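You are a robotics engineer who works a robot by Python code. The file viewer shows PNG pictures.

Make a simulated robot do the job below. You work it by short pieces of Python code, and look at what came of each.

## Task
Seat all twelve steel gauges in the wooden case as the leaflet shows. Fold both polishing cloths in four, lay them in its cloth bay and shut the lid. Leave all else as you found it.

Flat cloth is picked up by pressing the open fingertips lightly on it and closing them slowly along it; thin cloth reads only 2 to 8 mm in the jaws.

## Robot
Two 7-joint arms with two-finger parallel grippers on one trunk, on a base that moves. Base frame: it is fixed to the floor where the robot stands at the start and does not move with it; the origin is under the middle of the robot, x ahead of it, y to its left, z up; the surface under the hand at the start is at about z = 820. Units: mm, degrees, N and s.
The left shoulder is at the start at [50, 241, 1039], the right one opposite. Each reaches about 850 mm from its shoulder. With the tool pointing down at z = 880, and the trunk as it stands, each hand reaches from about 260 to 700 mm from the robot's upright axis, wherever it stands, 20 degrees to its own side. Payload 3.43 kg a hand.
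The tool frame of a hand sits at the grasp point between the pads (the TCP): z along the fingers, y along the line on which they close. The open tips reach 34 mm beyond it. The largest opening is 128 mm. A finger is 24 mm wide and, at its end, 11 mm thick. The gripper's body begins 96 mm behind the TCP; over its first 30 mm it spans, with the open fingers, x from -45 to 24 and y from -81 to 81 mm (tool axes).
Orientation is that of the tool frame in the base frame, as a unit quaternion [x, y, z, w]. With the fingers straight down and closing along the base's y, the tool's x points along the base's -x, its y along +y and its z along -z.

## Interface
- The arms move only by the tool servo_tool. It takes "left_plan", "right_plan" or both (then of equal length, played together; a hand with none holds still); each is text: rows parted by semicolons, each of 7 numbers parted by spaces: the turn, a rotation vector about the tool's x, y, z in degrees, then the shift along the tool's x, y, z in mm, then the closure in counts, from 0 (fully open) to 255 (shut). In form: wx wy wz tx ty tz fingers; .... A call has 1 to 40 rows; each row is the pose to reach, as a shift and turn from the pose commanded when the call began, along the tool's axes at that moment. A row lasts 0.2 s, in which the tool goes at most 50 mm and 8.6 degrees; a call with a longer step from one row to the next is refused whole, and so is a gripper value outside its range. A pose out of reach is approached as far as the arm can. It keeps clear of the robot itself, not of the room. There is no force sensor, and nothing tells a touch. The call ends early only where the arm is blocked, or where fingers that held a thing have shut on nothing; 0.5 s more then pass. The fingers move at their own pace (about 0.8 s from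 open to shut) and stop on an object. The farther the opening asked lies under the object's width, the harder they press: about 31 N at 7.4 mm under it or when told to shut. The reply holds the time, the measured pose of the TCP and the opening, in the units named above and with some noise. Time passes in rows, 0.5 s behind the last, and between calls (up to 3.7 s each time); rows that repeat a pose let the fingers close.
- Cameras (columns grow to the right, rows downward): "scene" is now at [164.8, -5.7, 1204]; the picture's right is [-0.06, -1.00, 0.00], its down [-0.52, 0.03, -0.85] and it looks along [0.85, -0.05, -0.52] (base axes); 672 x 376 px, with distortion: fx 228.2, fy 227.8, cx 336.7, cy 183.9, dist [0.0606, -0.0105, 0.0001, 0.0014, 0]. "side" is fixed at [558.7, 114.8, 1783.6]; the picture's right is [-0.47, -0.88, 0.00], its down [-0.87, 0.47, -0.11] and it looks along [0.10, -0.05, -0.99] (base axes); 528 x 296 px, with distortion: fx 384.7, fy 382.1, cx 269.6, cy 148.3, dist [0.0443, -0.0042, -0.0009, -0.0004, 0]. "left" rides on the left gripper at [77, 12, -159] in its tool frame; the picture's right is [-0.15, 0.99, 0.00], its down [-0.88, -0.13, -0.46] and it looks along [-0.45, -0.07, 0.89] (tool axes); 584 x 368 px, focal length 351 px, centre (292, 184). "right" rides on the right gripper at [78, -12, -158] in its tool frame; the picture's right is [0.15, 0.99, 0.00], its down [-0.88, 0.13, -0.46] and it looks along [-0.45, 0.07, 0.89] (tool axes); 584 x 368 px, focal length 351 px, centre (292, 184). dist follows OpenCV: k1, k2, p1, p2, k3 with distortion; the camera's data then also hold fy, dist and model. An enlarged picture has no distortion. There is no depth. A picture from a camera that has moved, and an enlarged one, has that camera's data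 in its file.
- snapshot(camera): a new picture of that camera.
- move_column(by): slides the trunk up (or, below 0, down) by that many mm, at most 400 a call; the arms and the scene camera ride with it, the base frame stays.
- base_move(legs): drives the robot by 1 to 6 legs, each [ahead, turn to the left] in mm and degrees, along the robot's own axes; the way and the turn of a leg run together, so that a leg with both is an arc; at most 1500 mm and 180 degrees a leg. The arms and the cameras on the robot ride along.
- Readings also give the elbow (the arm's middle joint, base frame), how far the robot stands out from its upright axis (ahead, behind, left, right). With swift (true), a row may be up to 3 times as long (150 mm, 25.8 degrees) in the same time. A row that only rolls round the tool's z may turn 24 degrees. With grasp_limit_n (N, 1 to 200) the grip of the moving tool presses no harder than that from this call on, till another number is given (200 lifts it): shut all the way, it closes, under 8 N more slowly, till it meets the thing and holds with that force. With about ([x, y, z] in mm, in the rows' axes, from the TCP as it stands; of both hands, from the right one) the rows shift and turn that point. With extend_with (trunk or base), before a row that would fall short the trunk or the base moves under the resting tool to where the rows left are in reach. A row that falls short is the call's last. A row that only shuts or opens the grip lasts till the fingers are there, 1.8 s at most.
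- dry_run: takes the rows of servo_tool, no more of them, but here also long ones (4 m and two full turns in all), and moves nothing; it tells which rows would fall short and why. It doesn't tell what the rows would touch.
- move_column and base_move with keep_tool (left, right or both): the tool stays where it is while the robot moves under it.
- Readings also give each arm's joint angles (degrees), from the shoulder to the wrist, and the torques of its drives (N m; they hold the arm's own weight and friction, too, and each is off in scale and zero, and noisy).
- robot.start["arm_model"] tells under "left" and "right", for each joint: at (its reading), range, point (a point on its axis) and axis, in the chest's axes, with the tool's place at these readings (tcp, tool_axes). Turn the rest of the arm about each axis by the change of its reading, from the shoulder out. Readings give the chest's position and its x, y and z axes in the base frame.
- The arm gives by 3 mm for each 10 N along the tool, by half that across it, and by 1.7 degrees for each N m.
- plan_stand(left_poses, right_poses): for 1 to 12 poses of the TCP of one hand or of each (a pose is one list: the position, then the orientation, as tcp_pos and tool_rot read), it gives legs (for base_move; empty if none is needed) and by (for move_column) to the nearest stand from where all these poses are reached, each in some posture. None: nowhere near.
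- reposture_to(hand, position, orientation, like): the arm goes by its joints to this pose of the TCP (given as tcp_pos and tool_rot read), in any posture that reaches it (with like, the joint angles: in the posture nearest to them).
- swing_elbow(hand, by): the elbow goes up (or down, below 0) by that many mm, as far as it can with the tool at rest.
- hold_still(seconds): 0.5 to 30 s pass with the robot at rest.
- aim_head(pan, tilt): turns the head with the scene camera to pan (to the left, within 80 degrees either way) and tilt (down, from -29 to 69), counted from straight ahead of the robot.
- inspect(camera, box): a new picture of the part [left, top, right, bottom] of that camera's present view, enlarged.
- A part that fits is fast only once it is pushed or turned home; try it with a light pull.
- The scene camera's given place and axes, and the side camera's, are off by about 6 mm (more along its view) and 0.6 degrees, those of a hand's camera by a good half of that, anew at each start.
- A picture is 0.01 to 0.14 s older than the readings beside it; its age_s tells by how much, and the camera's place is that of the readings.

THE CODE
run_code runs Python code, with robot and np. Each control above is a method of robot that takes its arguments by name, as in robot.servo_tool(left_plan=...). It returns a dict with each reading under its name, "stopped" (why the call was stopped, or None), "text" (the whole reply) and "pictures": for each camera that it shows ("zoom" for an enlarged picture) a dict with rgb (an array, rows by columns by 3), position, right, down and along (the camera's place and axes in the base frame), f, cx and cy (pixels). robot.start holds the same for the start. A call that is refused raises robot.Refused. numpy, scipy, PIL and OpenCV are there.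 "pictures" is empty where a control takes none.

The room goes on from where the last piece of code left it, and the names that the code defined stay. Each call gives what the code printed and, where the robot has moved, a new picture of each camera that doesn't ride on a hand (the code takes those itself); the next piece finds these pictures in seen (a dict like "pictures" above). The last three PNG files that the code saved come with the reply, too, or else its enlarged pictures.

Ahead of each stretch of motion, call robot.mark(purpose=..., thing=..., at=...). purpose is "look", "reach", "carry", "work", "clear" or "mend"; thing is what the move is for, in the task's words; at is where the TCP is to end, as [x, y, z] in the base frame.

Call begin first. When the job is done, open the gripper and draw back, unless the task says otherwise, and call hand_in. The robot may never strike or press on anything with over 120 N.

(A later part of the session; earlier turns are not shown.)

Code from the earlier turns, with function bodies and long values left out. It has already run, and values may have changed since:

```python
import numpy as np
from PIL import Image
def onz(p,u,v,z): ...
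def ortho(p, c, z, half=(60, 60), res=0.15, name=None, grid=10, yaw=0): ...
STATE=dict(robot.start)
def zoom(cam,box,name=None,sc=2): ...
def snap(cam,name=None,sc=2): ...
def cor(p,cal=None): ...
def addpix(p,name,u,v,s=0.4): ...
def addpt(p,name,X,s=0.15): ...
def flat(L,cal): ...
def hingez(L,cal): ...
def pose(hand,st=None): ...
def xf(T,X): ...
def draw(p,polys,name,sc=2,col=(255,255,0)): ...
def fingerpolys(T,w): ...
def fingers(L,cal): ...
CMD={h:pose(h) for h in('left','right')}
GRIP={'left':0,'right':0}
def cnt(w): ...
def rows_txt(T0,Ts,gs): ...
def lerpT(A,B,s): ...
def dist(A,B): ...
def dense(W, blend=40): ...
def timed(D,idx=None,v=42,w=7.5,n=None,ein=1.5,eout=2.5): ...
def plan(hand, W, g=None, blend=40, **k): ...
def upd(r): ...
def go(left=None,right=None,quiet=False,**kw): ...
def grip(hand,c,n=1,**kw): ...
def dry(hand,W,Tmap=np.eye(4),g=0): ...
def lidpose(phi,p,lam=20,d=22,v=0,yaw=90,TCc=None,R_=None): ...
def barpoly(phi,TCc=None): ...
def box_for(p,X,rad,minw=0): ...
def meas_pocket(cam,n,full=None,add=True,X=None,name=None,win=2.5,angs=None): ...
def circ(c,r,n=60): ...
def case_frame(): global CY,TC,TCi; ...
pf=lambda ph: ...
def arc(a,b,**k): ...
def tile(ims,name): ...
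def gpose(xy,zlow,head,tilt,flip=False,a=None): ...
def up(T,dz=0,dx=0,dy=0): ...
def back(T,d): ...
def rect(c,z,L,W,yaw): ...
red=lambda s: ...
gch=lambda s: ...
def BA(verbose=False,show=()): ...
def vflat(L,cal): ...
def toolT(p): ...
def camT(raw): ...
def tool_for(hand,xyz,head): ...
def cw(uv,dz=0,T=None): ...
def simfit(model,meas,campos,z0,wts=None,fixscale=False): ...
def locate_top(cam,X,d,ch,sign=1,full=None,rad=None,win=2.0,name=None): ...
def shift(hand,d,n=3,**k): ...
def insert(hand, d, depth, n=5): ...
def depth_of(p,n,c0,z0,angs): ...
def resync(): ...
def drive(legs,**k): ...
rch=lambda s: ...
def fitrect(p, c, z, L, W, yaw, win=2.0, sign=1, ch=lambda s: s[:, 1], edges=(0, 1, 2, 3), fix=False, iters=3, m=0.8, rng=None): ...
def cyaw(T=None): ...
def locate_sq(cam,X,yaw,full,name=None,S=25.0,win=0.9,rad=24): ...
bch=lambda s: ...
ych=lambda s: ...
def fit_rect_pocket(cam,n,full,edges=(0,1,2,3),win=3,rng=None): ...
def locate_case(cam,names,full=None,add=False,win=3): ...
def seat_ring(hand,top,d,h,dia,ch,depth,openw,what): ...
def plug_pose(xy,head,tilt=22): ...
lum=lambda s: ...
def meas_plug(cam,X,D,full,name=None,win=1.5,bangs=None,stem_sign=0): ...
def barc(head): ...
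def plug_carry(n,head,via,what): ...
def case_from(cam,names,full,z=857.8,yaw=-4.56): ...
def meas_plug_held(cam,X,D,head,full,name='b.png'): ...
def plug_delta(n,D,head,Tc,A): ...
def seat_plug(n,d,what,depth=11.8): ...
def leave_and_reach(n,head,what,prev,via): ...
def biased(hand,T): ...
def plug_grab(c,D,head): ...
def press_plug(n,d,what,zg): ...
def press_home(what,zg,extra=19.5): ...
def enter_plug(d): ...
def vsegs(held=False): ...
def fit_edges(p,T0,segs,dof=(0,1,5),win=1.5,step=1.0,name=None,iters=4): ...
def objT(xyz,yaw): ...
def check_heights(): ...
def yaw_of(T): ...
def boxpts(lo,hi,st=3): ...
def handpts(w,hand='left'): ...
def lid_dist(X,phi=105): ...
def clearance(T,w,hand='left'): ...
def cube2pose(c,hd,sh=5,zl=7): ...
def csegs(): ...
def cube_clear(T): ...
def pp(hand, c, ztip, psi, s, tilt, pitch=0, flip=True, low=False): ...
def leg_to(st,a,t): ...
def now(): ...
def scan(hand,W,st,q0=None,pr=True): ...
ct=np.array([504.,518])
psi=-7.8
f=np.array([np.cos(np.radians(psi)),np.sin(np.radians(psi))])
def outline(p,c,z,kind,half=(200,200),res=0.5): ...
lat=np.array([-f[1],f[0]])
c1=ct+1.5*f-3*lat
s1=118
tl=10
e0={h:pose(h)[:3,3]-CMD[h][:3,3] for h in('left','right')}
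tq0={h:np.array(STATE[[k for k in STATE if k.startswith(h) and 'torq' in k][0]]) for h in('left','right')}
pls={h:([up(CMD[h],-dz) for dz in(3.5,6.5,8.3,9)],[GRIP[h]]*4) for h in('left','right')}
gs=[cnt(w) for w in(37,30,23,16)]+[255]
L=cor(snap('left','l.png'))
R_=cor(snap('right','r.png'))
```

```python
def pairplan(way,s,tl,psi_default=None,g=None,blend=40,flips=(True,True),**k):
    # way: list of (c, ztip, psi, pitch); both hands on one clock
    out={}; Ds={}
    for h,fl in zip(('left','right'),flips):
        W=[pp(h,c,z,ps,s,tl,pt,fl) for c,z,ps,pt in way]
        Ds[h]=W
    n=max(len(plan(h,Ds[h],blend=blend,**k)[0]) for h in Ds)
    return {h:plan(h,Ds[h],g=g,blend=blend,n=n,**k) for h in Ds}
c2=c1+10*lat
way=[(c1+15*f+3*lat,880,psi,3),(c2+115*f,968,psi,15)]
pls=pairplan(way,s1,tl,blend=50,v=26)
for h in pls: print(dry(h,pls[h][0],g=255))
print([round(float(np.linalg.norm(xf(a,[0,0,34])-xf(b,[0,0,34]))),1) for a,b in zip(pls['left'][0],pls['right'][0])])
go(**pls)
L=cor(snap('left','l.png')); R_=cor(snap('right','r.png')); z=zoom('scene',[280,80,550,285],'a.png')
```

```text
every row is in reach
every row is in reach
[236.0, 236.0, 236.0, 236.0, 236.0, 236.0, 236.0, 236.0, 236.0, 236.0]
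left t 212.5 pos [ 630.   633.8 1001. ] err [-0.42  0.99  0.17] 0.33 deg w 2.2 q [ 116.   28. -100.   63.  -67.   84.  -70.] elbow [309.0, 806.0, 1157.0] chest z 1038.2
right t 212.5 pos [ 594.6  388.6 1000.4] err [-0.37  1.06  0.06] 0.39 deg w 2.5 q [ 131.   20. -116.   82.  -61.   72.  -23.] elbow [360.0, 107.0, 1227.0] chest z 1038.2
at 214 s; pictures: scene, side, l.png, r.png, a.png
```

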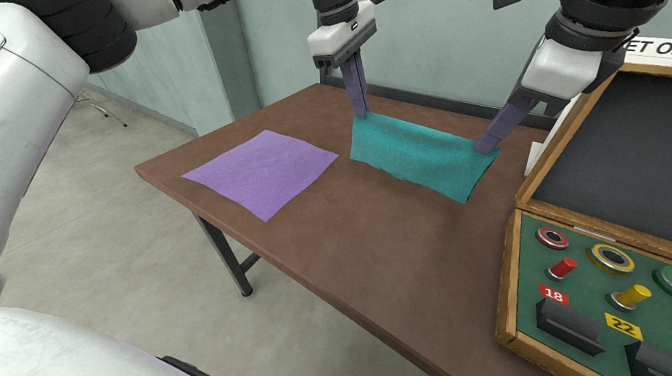

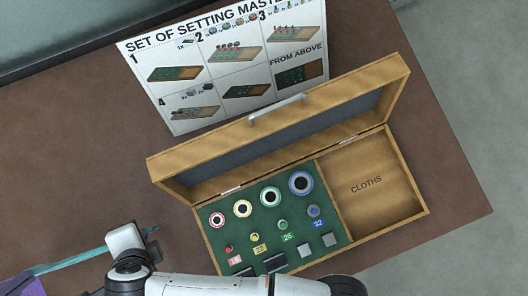

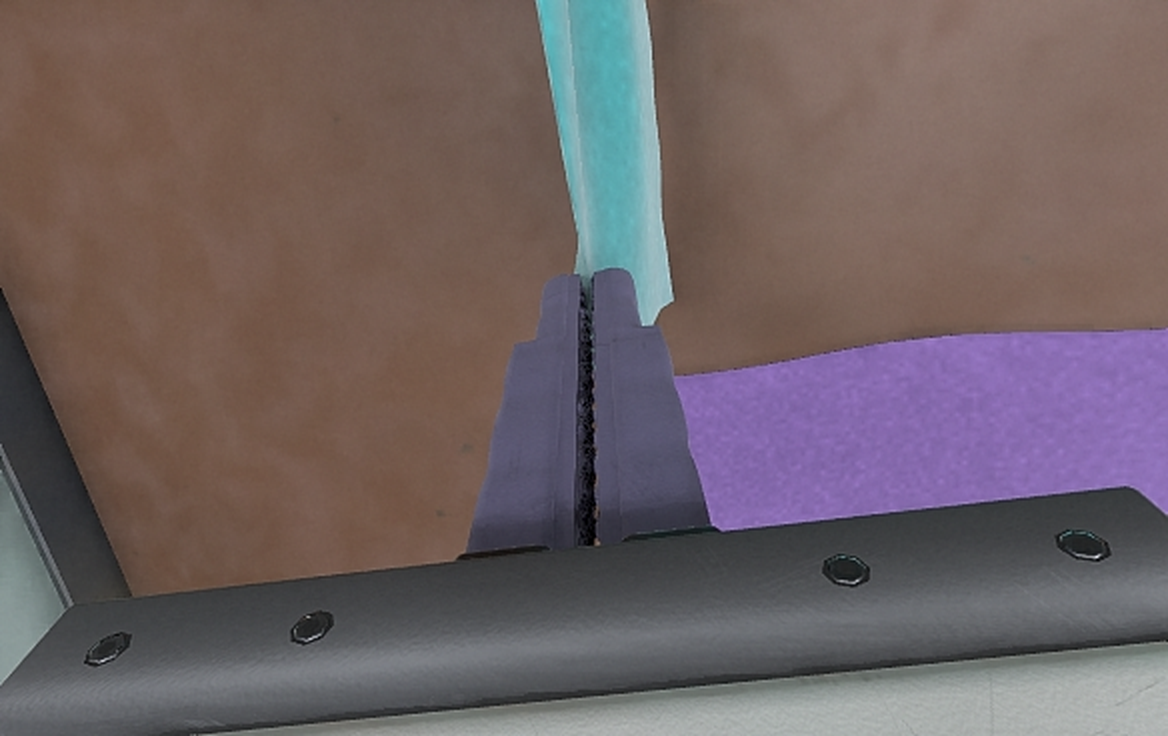

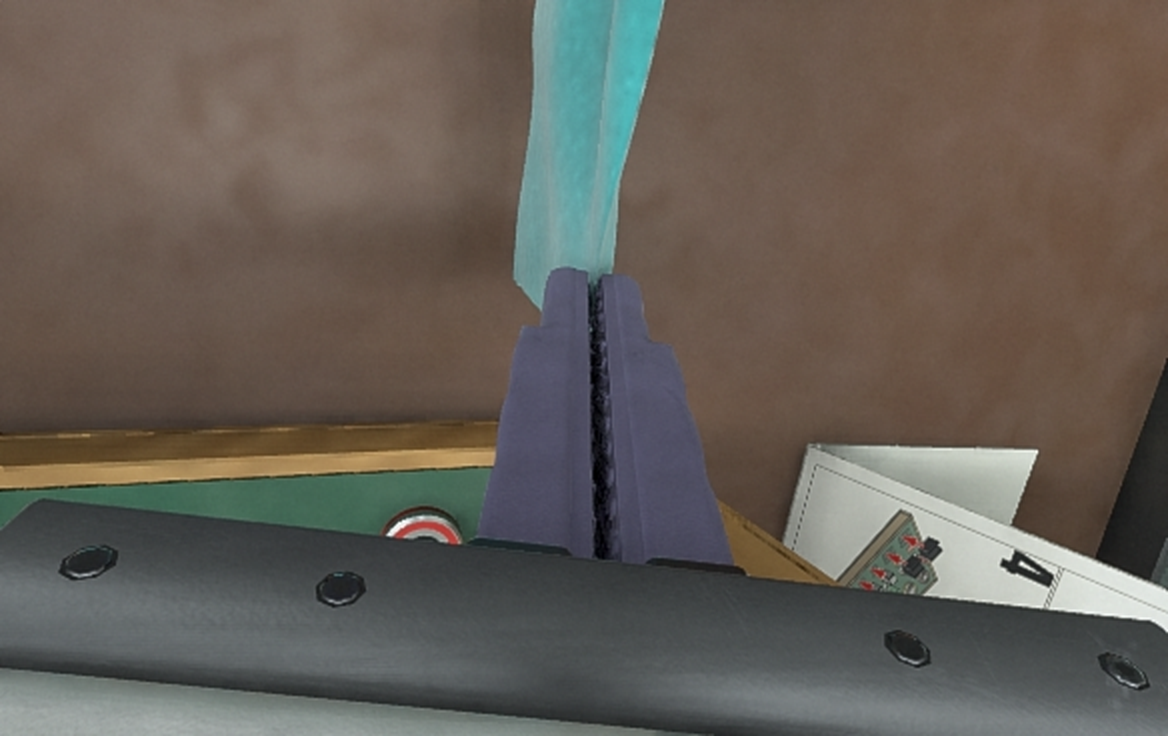

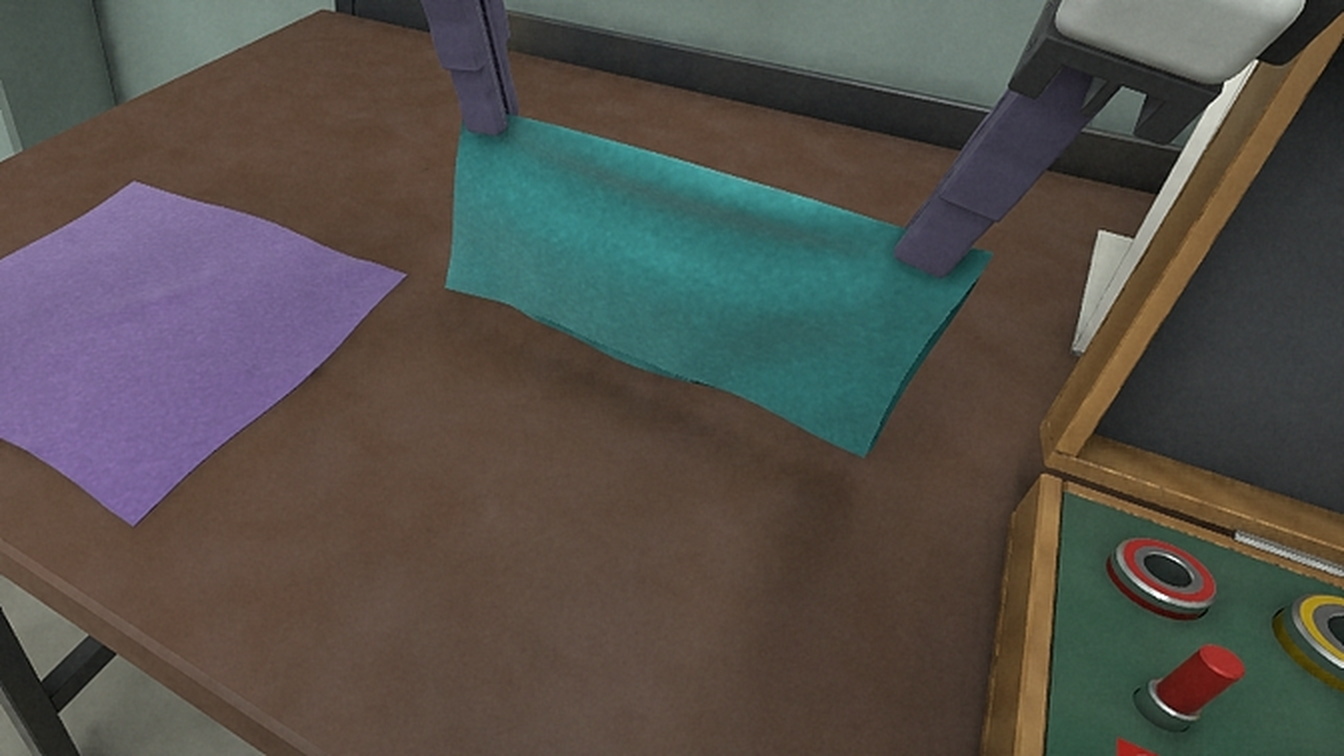

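```python
way=[(c2+100*f,943,psi,18),(c2+20*f,880,psi,26),(c2-42*f,831,psi,31)]
pls=pairplan(way,s1,tl,blend=40,v=20,ein=1.5,eout=2.5)
for h in pls: print(dry(h,pls[h][0],g=255))
print([np.round(xf(a,[0,0,34])[0]) for a in pls['right'][0]])
go(**pls)
L=cor(snap('left','l.png')); R_=cor(snap('right','r.png')); z=zoom('scene',[250,120,520,325],'a.png')
```

```text
every row is in reach
every row is in reach
[array([601., 393., 962.]), array([591., 394., 948.]), array([578., 396., 935.]), array([564., 398., 922.]), array([549., 400., 911.]), array([534., 402., 899.]), array([519., 404., 887.]), array([504., 406., 875.]), array([490., 408., 863.]), array([475., 410., 852.]), array([461., 412., 840.]), array([452., 413., 833.]), array([449., 414., 831.])]
left t 217.0 pos [465.3 655.7 860.4] err [-0.87  0.39 -0.28] 0.19 deg w 2.2 q [ 115.   68. -113.  131. -100.   56.  -41.] elbow [160.0, 942.0, 1086.0] chest z 1038.3
right t 217.0 pos [430.8 410.2 859.8] err [-0.12  0.19  0.1 ] 0.31 deg w 2.5 q [ 140.    7. -125.  132. -100.   52.   45.] elbow [330.0, 171.0, 1268.0] chest z 1038.3
at 217 s; pictures: scene, side, l.png, r.png, a.png
```

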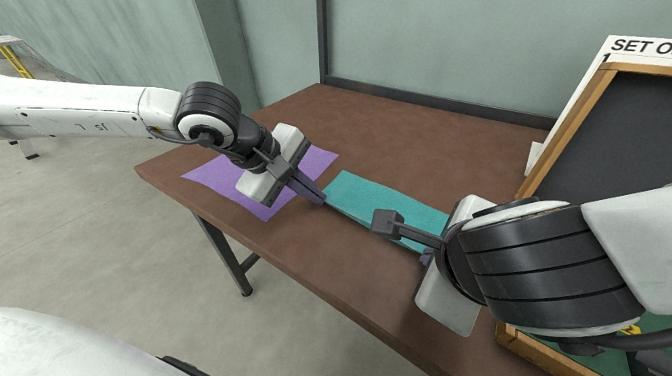

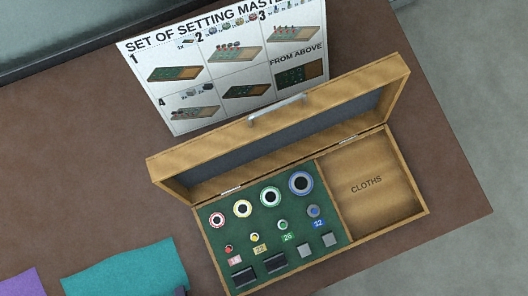

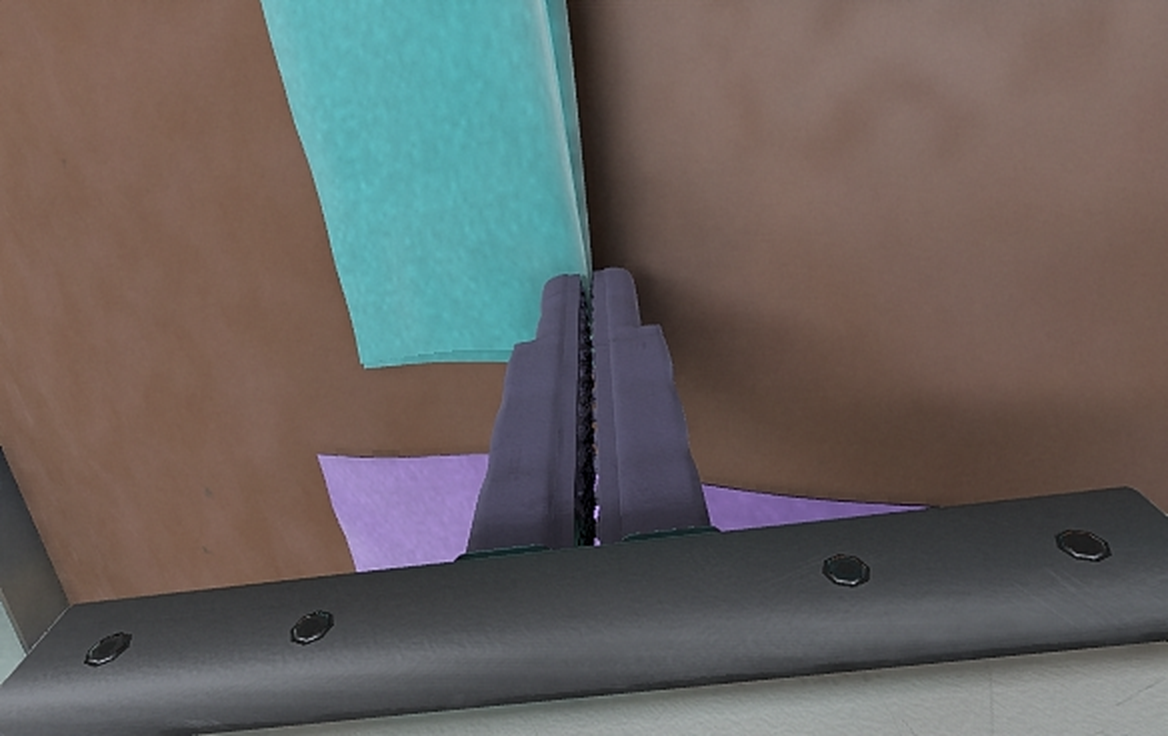

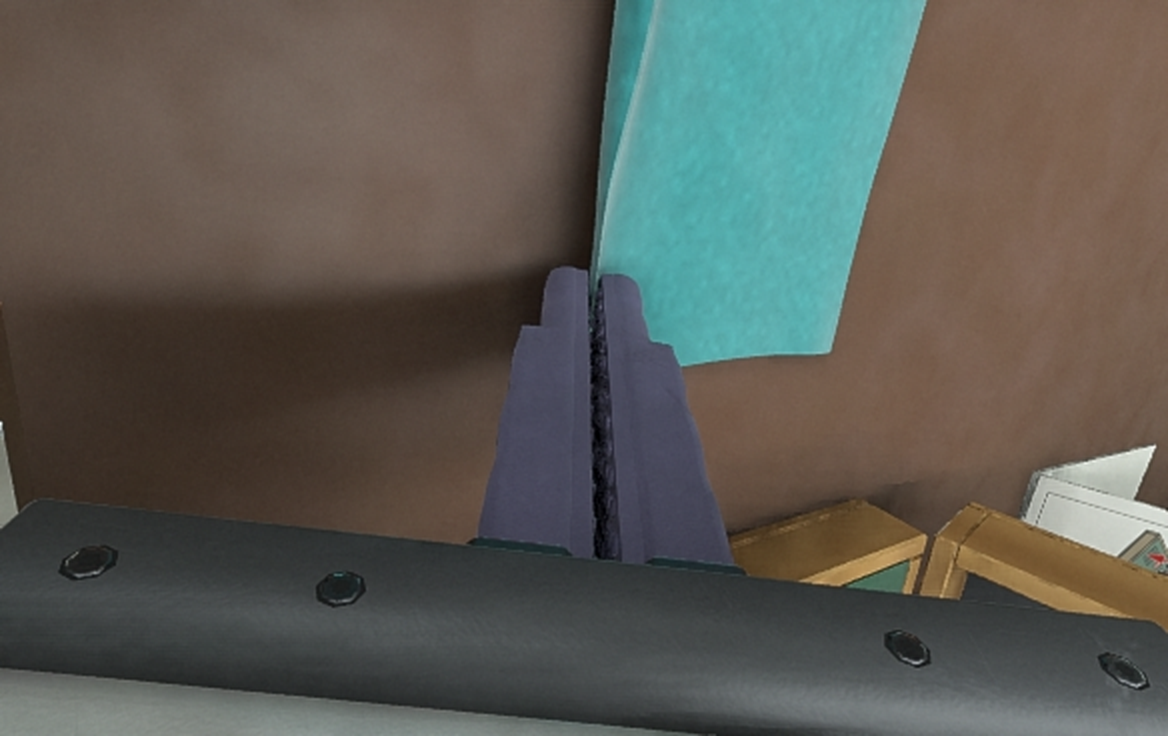

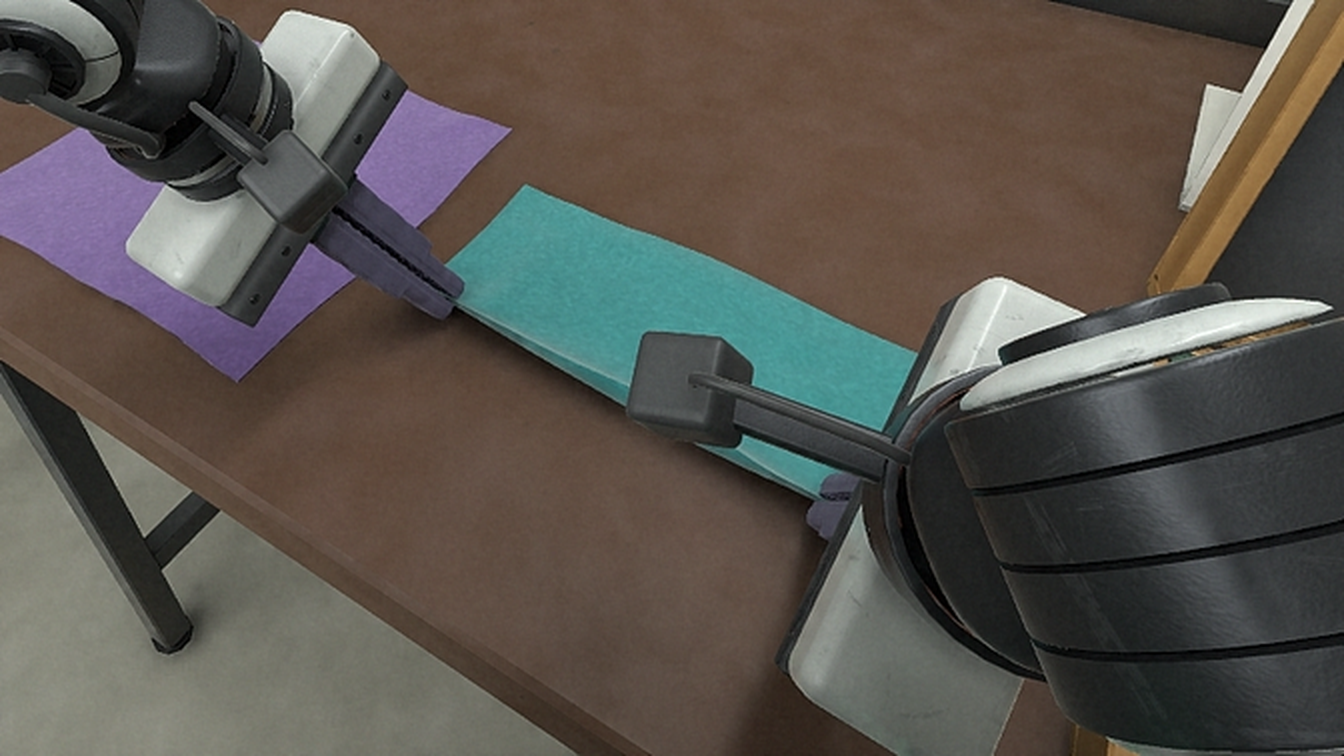

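```python
robot.mark(purpose='clear',thing='teal polishing cloth, folded once',at=[float(a) for a in up(back(CMD['right'],25),10)[:3,3]])
go(**{h:([up(CMD[h],1.5),up(CMD[h],3),up(CMD[h],3),up(back(CMD[h],6),4),up(back(CMD[h],18),7),up(back(CMD[h],26),10)],[cnt(18)]*6) for h in('left','right')})
L=cor(snap('left','l.png')); R_=cor(snap('right','r.png')); z=zoom('scene',[280,140,500,300],'a.png')
```

```text
left t 218.5 pos [453.1 661.5 892.7] err [-0.62 -0.07  0.07] 0.19 deg w 18.4 q [ 118.   71. -109.  132.  -94.   61.  -43.] elbow [144.0, 946.0, 1089.0] chest z 1037.9
right t 218.5 pos [416.5 407.6 891.5] err [-0.75  0.27 -0.15] 0.27 deg w 18.4 q [ 145.   10. -121.  133.  -92.   53.   40.] elbow [309.0, 154.0, 1285.0] chest z 1037.9
at 219 s; pictures: scene, side, l.png, r.png, a.png
```

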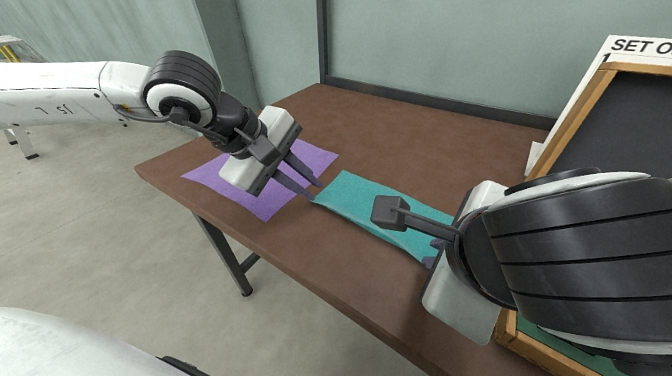

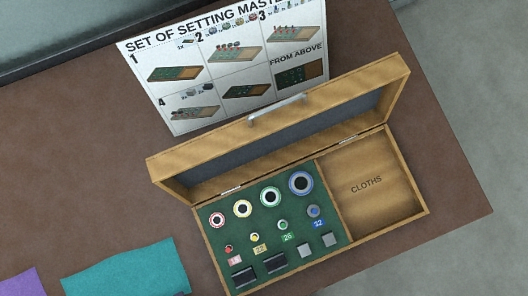

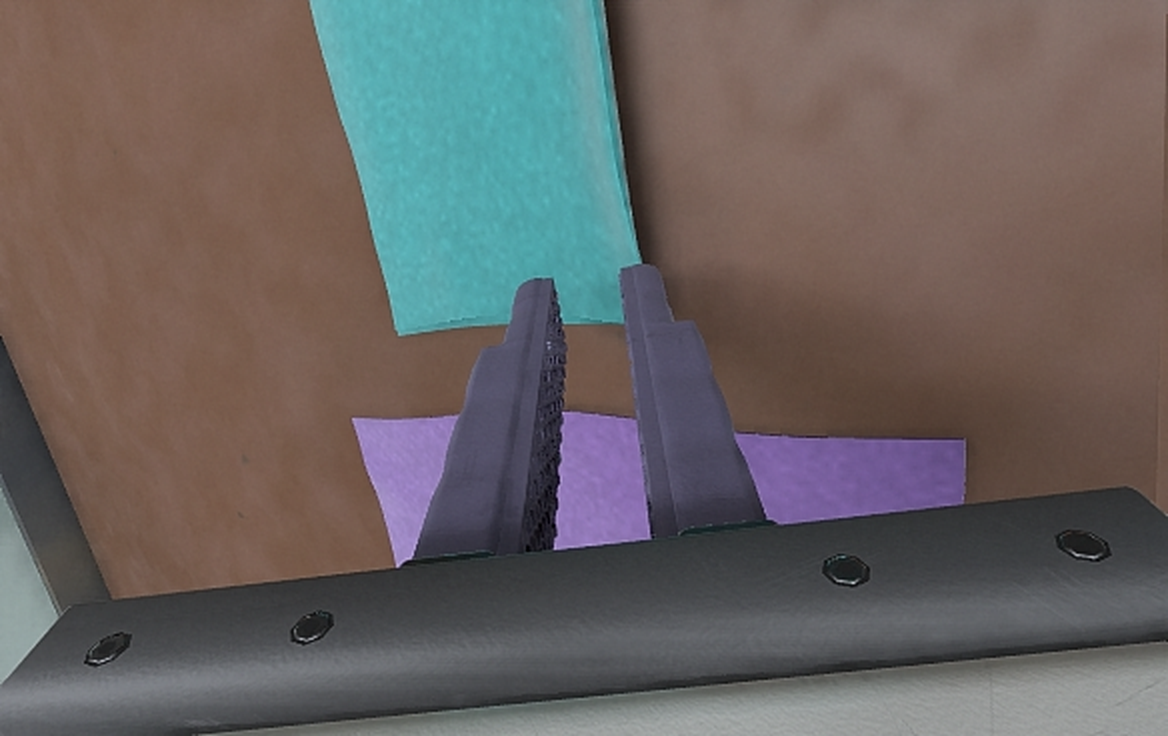

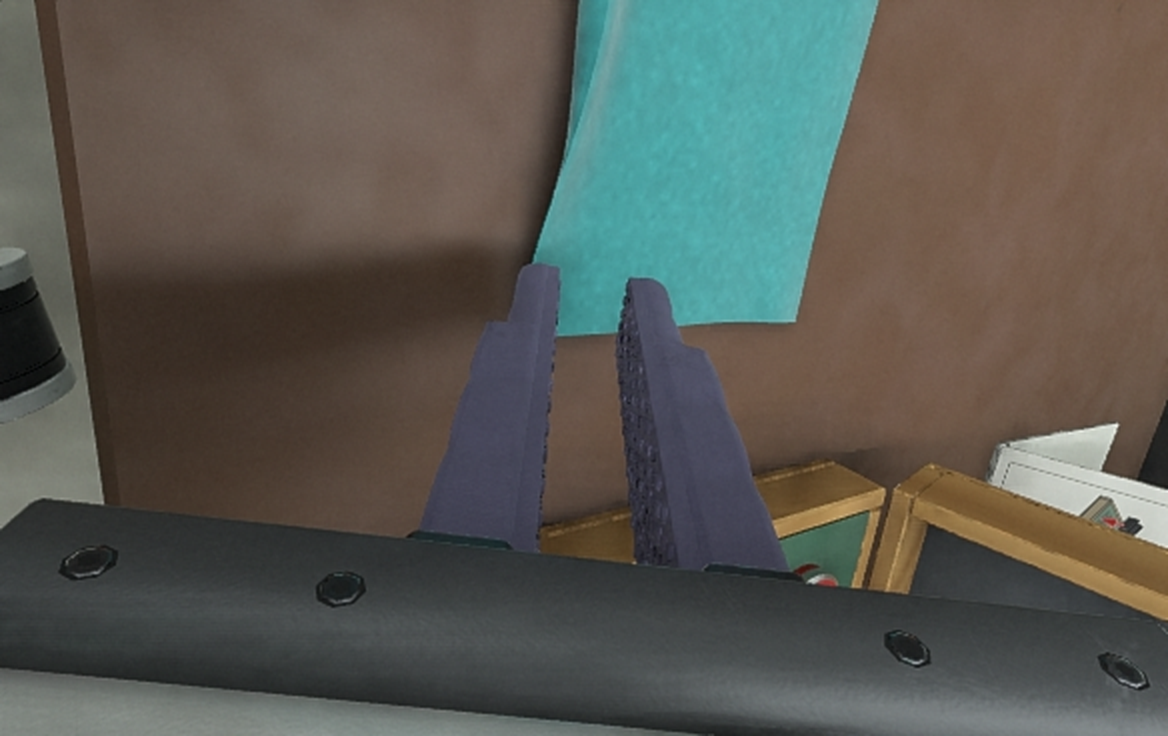

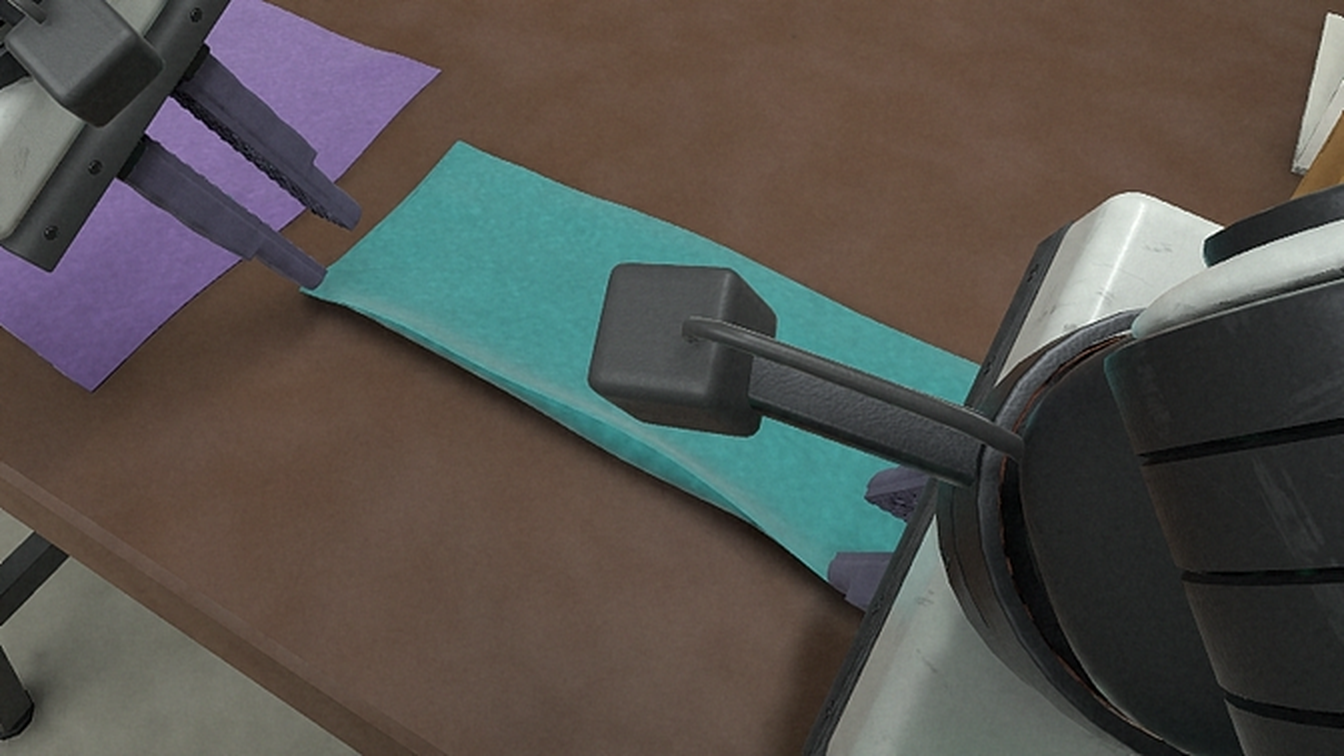

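```python
z1=cor(zoom('scene',[305,180,435,275],'a.png'))
z2=cor(zoom('right',[250,0,450,140],'b.png'))
S=cor(zoom('scene',[280,140,500,300])); Sd=cor(zoom('side',[40,210,220,296]))
ims=[ortho(p,(530,520),821,half=(110,170),res=0.55,grid=20) for p in(S,Sd,L,R_)]
W_,H_=ims[0].size; im=Image.new('RGB',(2*W_,2*H_))
for i,a in enumerate(ims): im.paste(a,((i%2)*W_,(i//2)*H_))
im.save('c.png')
```

```text
at 219 s; pictures: a.png, b.png, c.png
```

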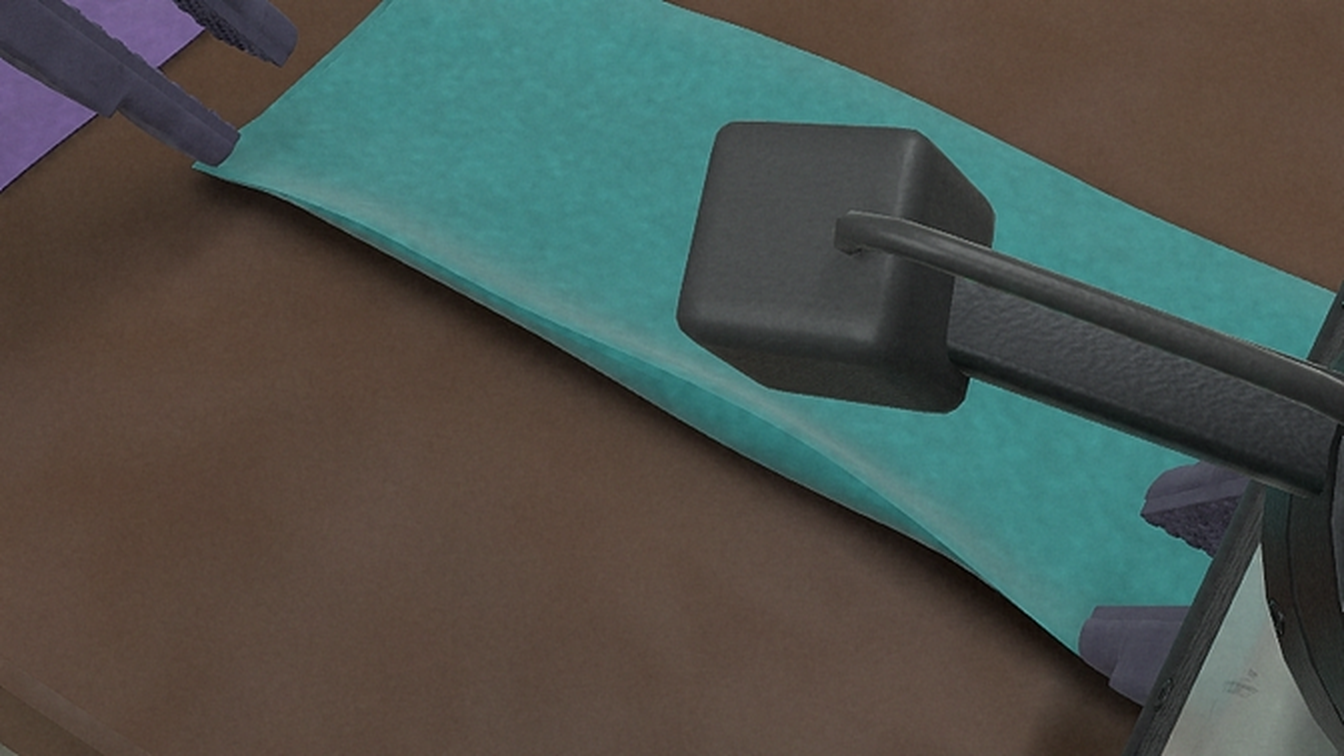

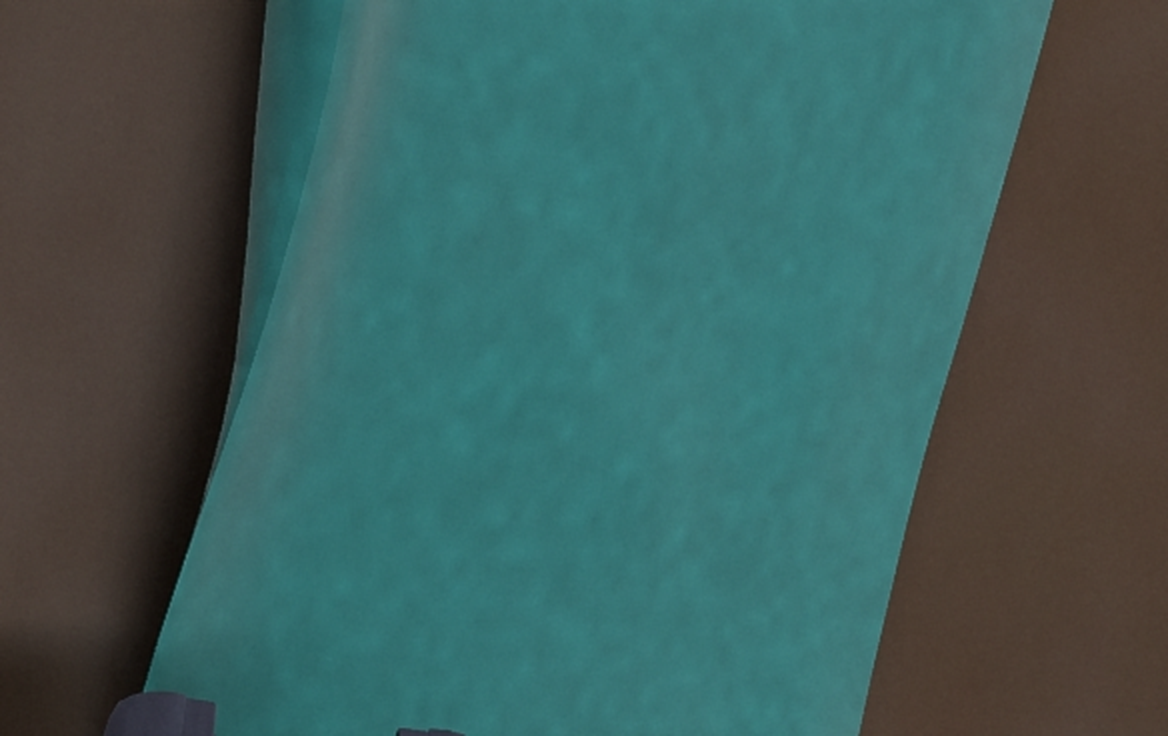

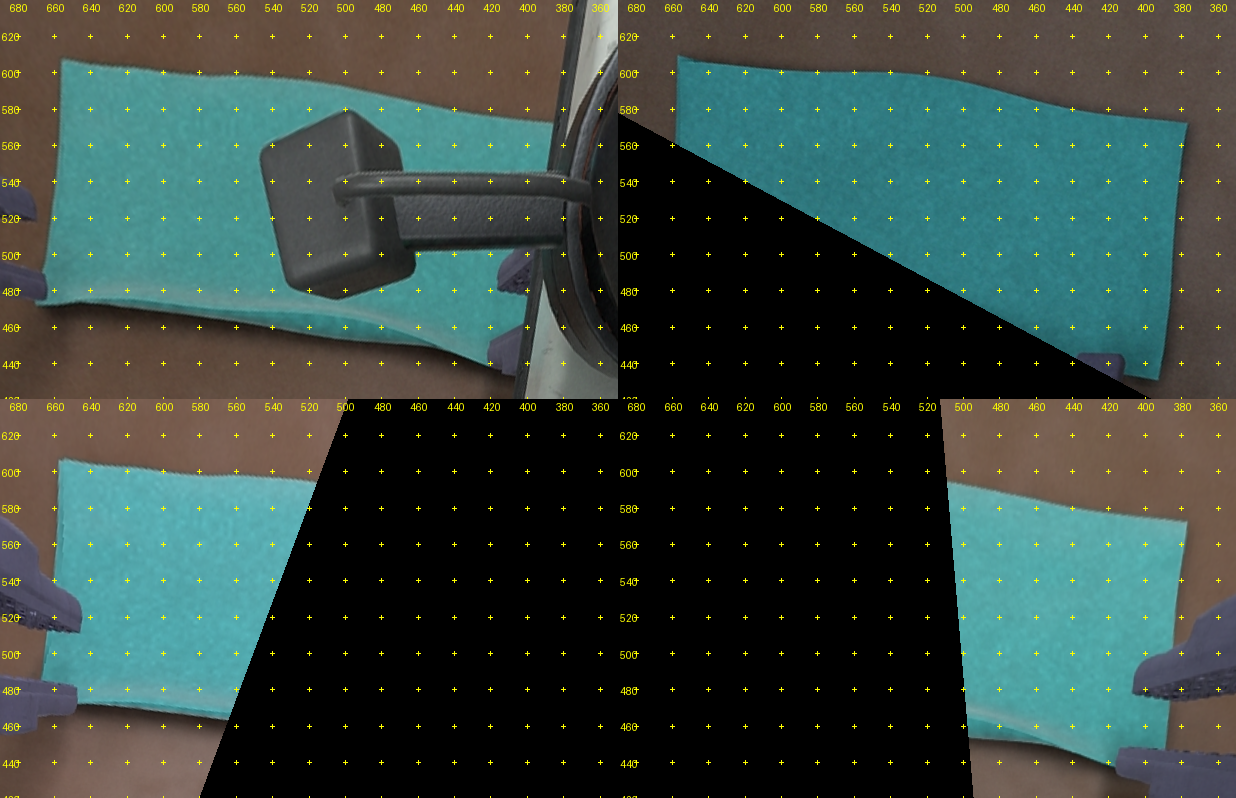

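```python
def boxpts(lo,hi,n=5):
    return np.array([[a,b,c] for a in np.linspace(lo[0],hi[0],n) for b in np.linspace(lo[1],hi[1],2*n) for c in np.linspace(lo[2],hi[2],n)])
def hpts(hand):
    sg=1 if hand=='left' else -1; rt=np.array([-.15*sg,.99,0]); dn=np.array([-.88,-.13*sg,-.46]); al=np.array([-.45,-.07*sg,.89]); o=np.array([77.5,12*sg,-158.5])
    cam=np.array([o+a*rt+b*dn-c*al for a in np.linspace(-22,22,5) for b in np.linspace(-22,22,5) for c in(0,15,32)])
    wr=np.array([[55*np.cos(a),55*np.sin(a),z] for a in np.linspace(0,6.28,16) for z in np.linspace(-160,-290,6)])
    return np.vstack([cam,wr,boxpts((-45,-81,-160),(24,81,-96)),boxpts((-12,-36,-96),(12,36,34))])
from scipy.spatial.distance import cdist
HP={h:hpts(h) for h in('left','right')}
def gap(TL,TR): return round(float(cdist(xf(TL,HP['left']),xf(TR,HP['right'])).min()))
def dry2(pls,Tmap=np.eye(4),g=None):
    return robot.dry_run(**{h+'_plan':rows_txt(CMD[h],[Tmap@T for T in pls[h][0]],pls[h][1]) for h in pls})['text']
def pairplan2(way,P2,g=None,blend=40,**k):
    Ds={h:[pp(h,c,z,ps,P2[h][0],P2[h][1],pt,True,True) for c,z,ps,pt in way] for h in P2}
    n=max(len(plan(h,Ds[h],blend=blend,**k)[0]) for h in Ds)
    return {h:plan(h,Ds[h],g=g,blend=blend,n=n,**k) for h in Ds}
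P2={'left':(42,17),'right':(42,28)}
c3=np.array([520.,524]); ps3=-97
pls=pairplan2([(c3,862,ps3+10,3),(c3,830,ps3,0)],P2,g=[cnt(50)]*2,blend=25)
print(dry2(pls)); print([gap(a,b) for a,b in zip(pls['left'][0],pls['right'][0])])
for h in pls: scan(h,pls[h][0][1::3]+[pls[h][0][-1]],now())
print([np.round(xf(a,[0,0,34])[0]) for a in pls['right'][0]])
```

```text
every row is in reach
[88, 76, 63, 50, 38, 28, 20, 16, 16, 18, 23, 29, 34, 34, 35]
  left [106.  66. -95. 125. -89.  66. -55.] e 0.0 el [ 176.  939. 1076.] wr rel [359. 270.  61.]
  left [101.  51. -90. 107. -77.  75. -80.] e 0.0 el [ 247.  901. 1080.] wr rel [437. 234.  76.]
  left [ 102.   34.  -92.   86.  -69.   86. -104.] e 0.0 el [ 311.  837. 1092.] wr rel [513. 179.  85.]
  left [ 102.   14.  -97.   58.  -64.   99. -130.] e 0.0 el [ 359.  739. 1102.] wr rel [581. 107.  86.]
  left [  99.   -2. -100.   37.  -68.  106. -152.] e 0.0 el [ 376.  655. 1084.] wr rel [603.  41.  57.]
  left [  99.   -2. -100.   37.  -69.  106. -153.] e 0.0 el [ 376.  652. 1082.] wr rel [602.  37.  53.]
  right [ 127.   15. -108.  130.  -98.   73.   47.] e 0.0 el [ 372.  138. 1219.] wr rel [250. -33.  53.]
  right [ 122.   10. -104.  122.  -97.   79.   64.] e 0.0 el [ 388.  168. 1198.] wr rel [266.   5.  55.]
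  right [ 120.    4. -102.  112.  -95.   81.   81.] e 0.0 el [ 392.  199. 1189.] wr rel [286.  41.  59.]
  right [ 118.   -1. -102.  103.  -92.   82.   97.] e 0.0 el [ 392.  228. 1181.] wr rel [307.  75.  63.]
  right [ 114.   -7. -103.   96.  -93.   83.  113.] e 0.0 el [ 395.  256. 1158.] wr rel [320. 103.  39.]
  right [ 113.   -7. -103.   95.  -94.   84.  115.] e 0.0 el [ 396.  258. 1154.] wr rel [321. 105.  35.]
[array([436., 414., 863.]), array([440., 423., 864.]), array([444., 432., 864.]), array([448., 442., 864.]), array([452., 452., 865.]), array([455., 461., 865.]), array([459., 471., 865.]), array([463., 480., 866.]), array([467., 490., 866.]), array([470., 500., 866.]), array([474., 509., 866.]), array([476., 518., 862.]), array([478., 525., 852.]), array([478., 528., 839.]), array([478., 529., 835.])]
at 219 s; pictures: scene, side
```

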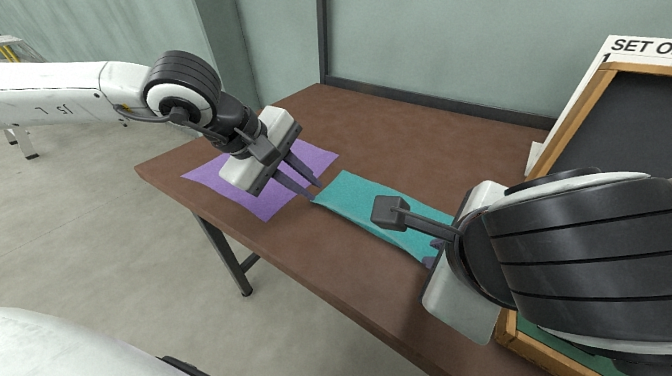

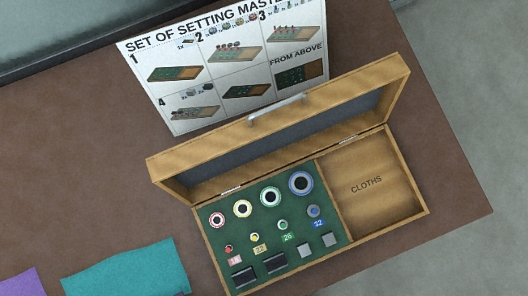

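```python
def swing(c_a,c_b,z_a,z_b,ps_a,ps_b,Pa,Pb,pt_a,pt_b,ks=(.25,.5,.75),ps_pow=1.0):
    W={h:[] for h in Pa}
    for k in ks:
        for h in Pa:
            kt=min(1,k*1.6)
            W[h].append(pp(h,c_a+(c_b-c_a)*k,z_a+(z_b-z_a)*k,ps_a+(ps_b-ps_a)*k,Pa[h][0]+(Pb[h][0]-Pa[h][0])*k,Pa[h][1]+(Pb[h][1]-Pa[h][1])*kt,pt_a+(pt_b-pt_a)*kt,True,True))
    return W
def both(W,g=None,**k):
    n=max(len(plan(h,W[h],**k)[0]) for h in W)
    return {h:plan(h,W[h],g=g,n=n,**k) for h in W}
tips={h:xf(CMD[h],[0,0,34])[0] for h in CMD}; ca=(tips['left']+tips['right'])[:2]/2
W=swing(ca,c3,862,858,psi,ps3,{'left':(122,10),'right':(122,10)},P2,31,0,ks=(.3,.6,.88))
for h in W: W[h].append(pp(h,c3,830,ps3,*P2[h],0,True,True))
pls=both(W,g=[cnt(50)]*4,blend=25)
print(dry2(pls)); print([gap(a,b) for a,b in zip(pls['left'][0],pls['right'][0])])
print([np.round(xf(a,[0,0,34])[0]) for a in pls['right'][0]])
if min(gap(a,b) for a,b in zip(pls['left'][0],pls['right'][0]))>=28:
    robot.mark(purpose='reach',thing='teal polishing cloth, for the second fold',at=[float(a) for a in pp('right',c3,821,ps3,*P2['right'],0,True,True)[:3,3]])
    go(**pls)
    L=cor(snap('left','l.png')); R_=cor(snap('right','r.png'))
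```

```text
every row is in reach
[91, 87, 85, 86, 88, 88, 87, 87, 86, 82, 73, 63, 53, 43, 37, 35]
[array([434., 414., 863.]), array([430., 422., 863.]), array([426., 431., 863.]), array([422., 440., 864.]), array([421., 449., 864.]), array([421., 459., 864.]), array([422., 468., 864.]), array([425., 477., 864.]), array([429., 487., 864.]), array([435., 496., 864.]), array([442., 504., 864.]), array([451., 512., 863.]), array([460., 520., 859.]), array([469., 525., 849.]), array([476., 528., 838.]), array([478., 529., 835.])]
left t 223.0 pos [570.9 516.4 865.1] err [-0.42  0.62 -0.48] 0.21 deg w 49.3 q [ 100.   -2. -104.   37.  -65.  105. -154.] elbow [375.0, 650.0, 1086.0] chest z 1037.8
right t 223.0 pos [462.4 531.5 865.1] err [-0.07  0.44  0.15] 0.08 deg w 49.3 q [ 111.   -7. -101.   95.  -96.   86.  114.] elbow [400.0, 256.0, 1143.0] chest z 1037.8
at 223 s; pictures: scene, side, l.png, r.png
```

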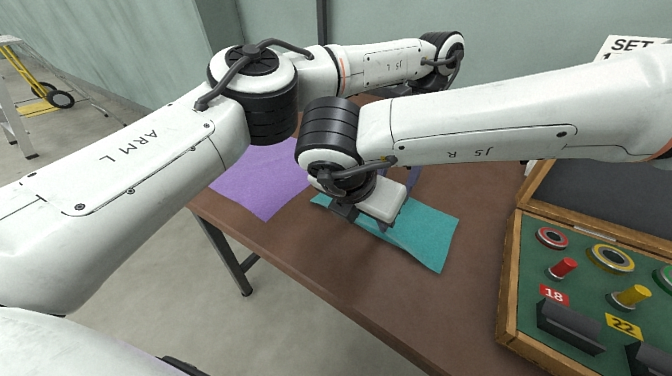

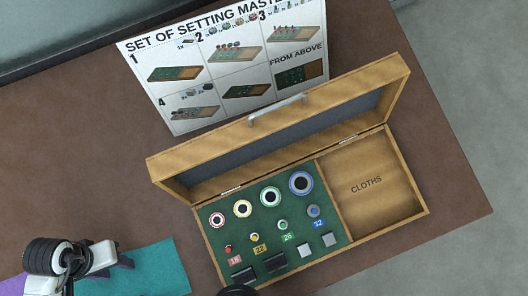

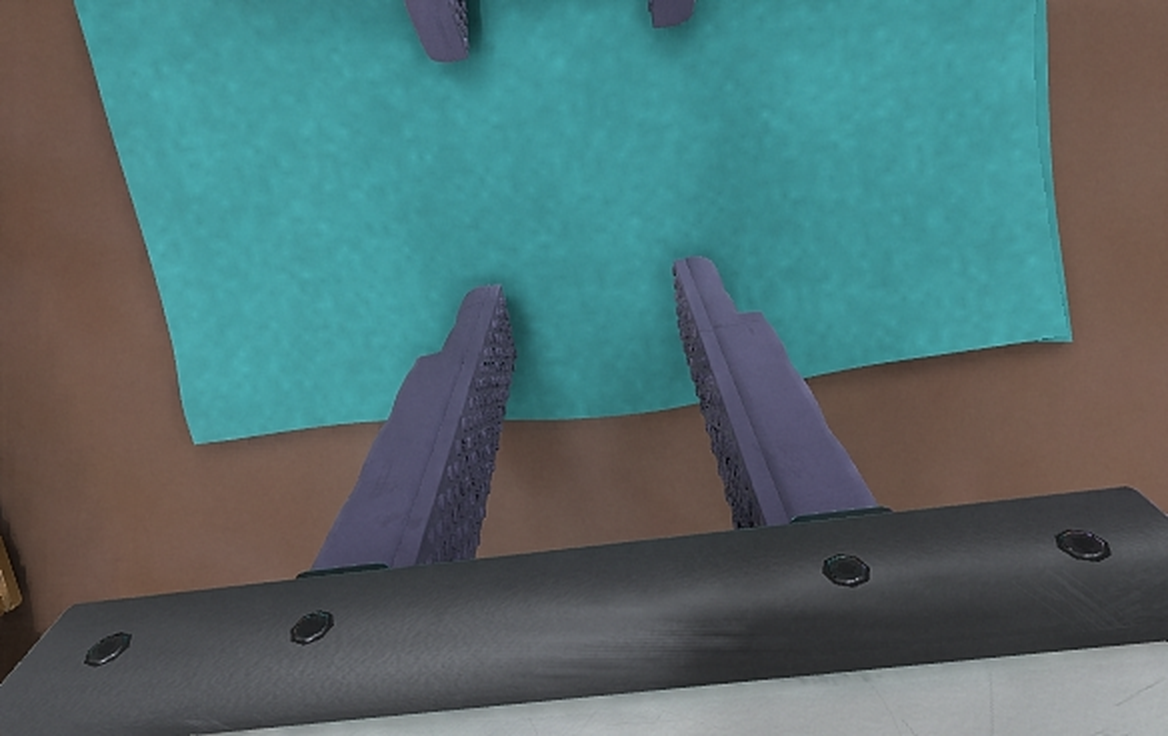

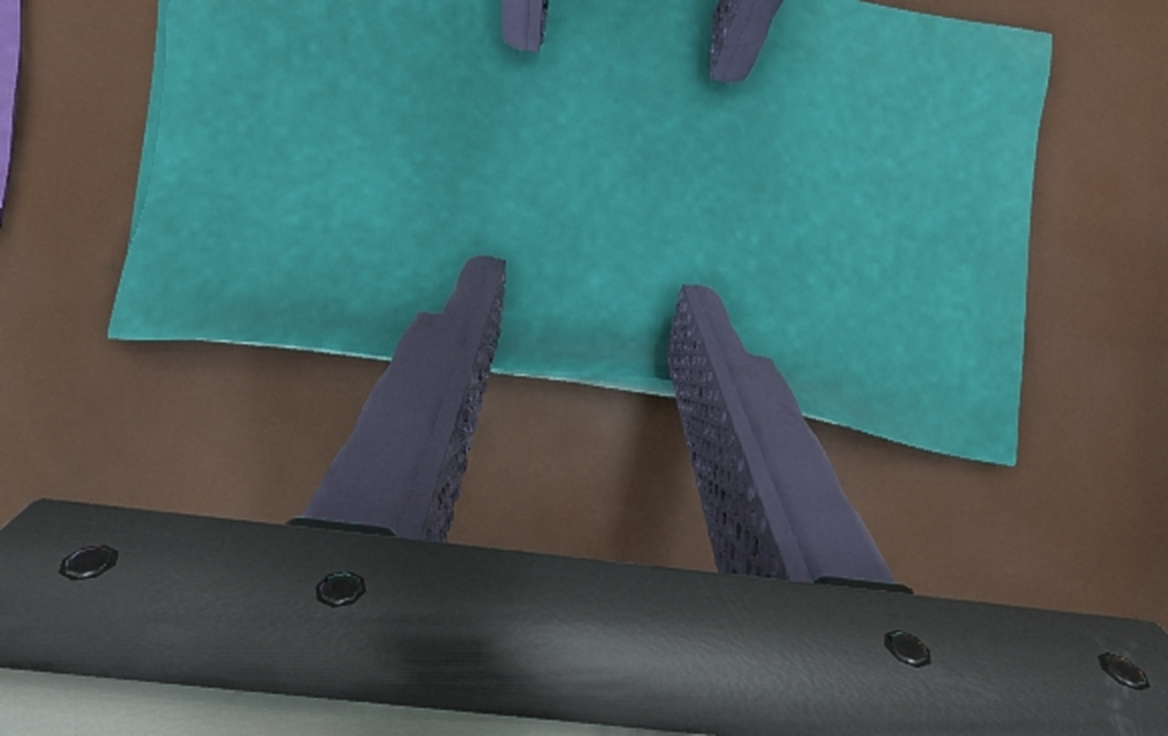

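```python
f3=np.array([np.cos(np.radians(ps3)),np.sin(np.radians(ps3))]); l3=np.array([-f3[1],f3[0]])
offs={}
for h,p,pts,e_,zz in(('left',L,[(194,443),(1072,341)],(600,417),820.5),('right',R_,[(108,338),(1016,465)],(580,383),826)):
    Xs=[onz(p,u/2,v/2,zz) for u,v in pts]; tip=xf(pose(h),[0,1.9 if h=='left' else 0,34])[0]; E=onz(p,e_[0]/2,e_[1]/2,zz)
    offs[h]=float(((Xs[0]+Xs[1])/2-tip)[:2]@f3)
    print(h,np.round(Xs,1),'off along f',round(offs[h],1),'edge from tip centre',round(float((E-tip)[:2]@l3),1))
```

```text
left [[571.  376.7 820.5]
 [608.1 656.3 820.5]] off along f -0.6 edge from tip centre 35.4
right [[469.3 669.8 826. ]
 [431.8 393.7 826. ]] off along f 1.2 edge from tip centre -21.4
at 223 s; pictures: none, as the robot has not moved
```

```python
e0={h:pose(h)[:3,3]-CMD[h][:3,3] for h in('left','right')}
sh={'left':3*l3,'right':1.0*f3}
pls={h:([up(CMD[h],-dz,*(sh[h]*k)) for dz,k in((3.5,.7),(7,1),(9.3,1),(10.2,1))],[GRIP[h]]*4) for h in('left','right')}
go(**pls)
for h in pls: print(h,pose(h)[:3,3]-CMD[h][:3,3]-e0[h])
```

```text
left t 224.1 pos [574.1 516.1 858.3] err [-0.2   0.68  2.92] 0.20 deg w 49.3 q [  99.   -3. -104.   35.  -66.  105. -155.] elbow [376.0, 645.0, 1081.0] chest z 1038.0
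right t 224.1 pos [462.3 530.  857.4] err [-0.05 -0.07  2.65] 0.33 deg w 49.3 q [ 110.   -7. -102.   95.  -97.   86.  115.] elbow [402.0, 257.0, 1139.0] chest z 1038.0
left [0.22 0.07 3.4 ]
right [ 0.02 -0.51  2.5 ]
at 224 s; pictures: scene, side
```

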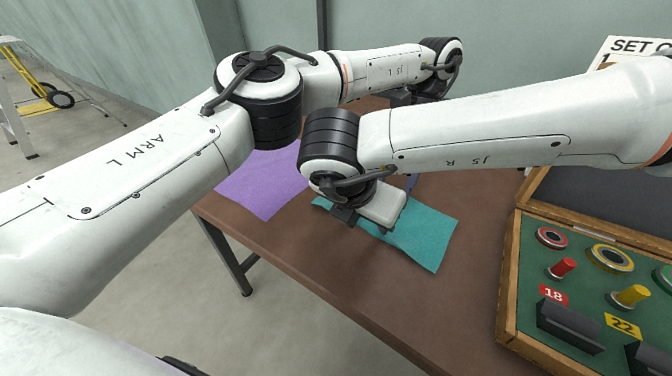

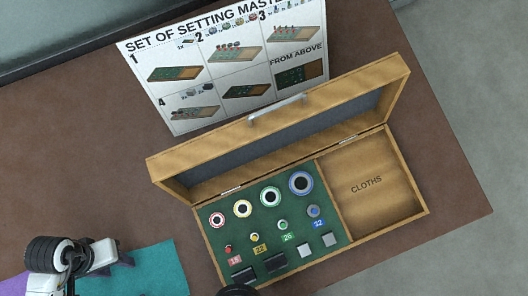

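```python
L=cor(snap('left','l.png')); R_=cor(snap('right','r.png'))
```

```text
at 224 s; pictures: l.png, r.png
```

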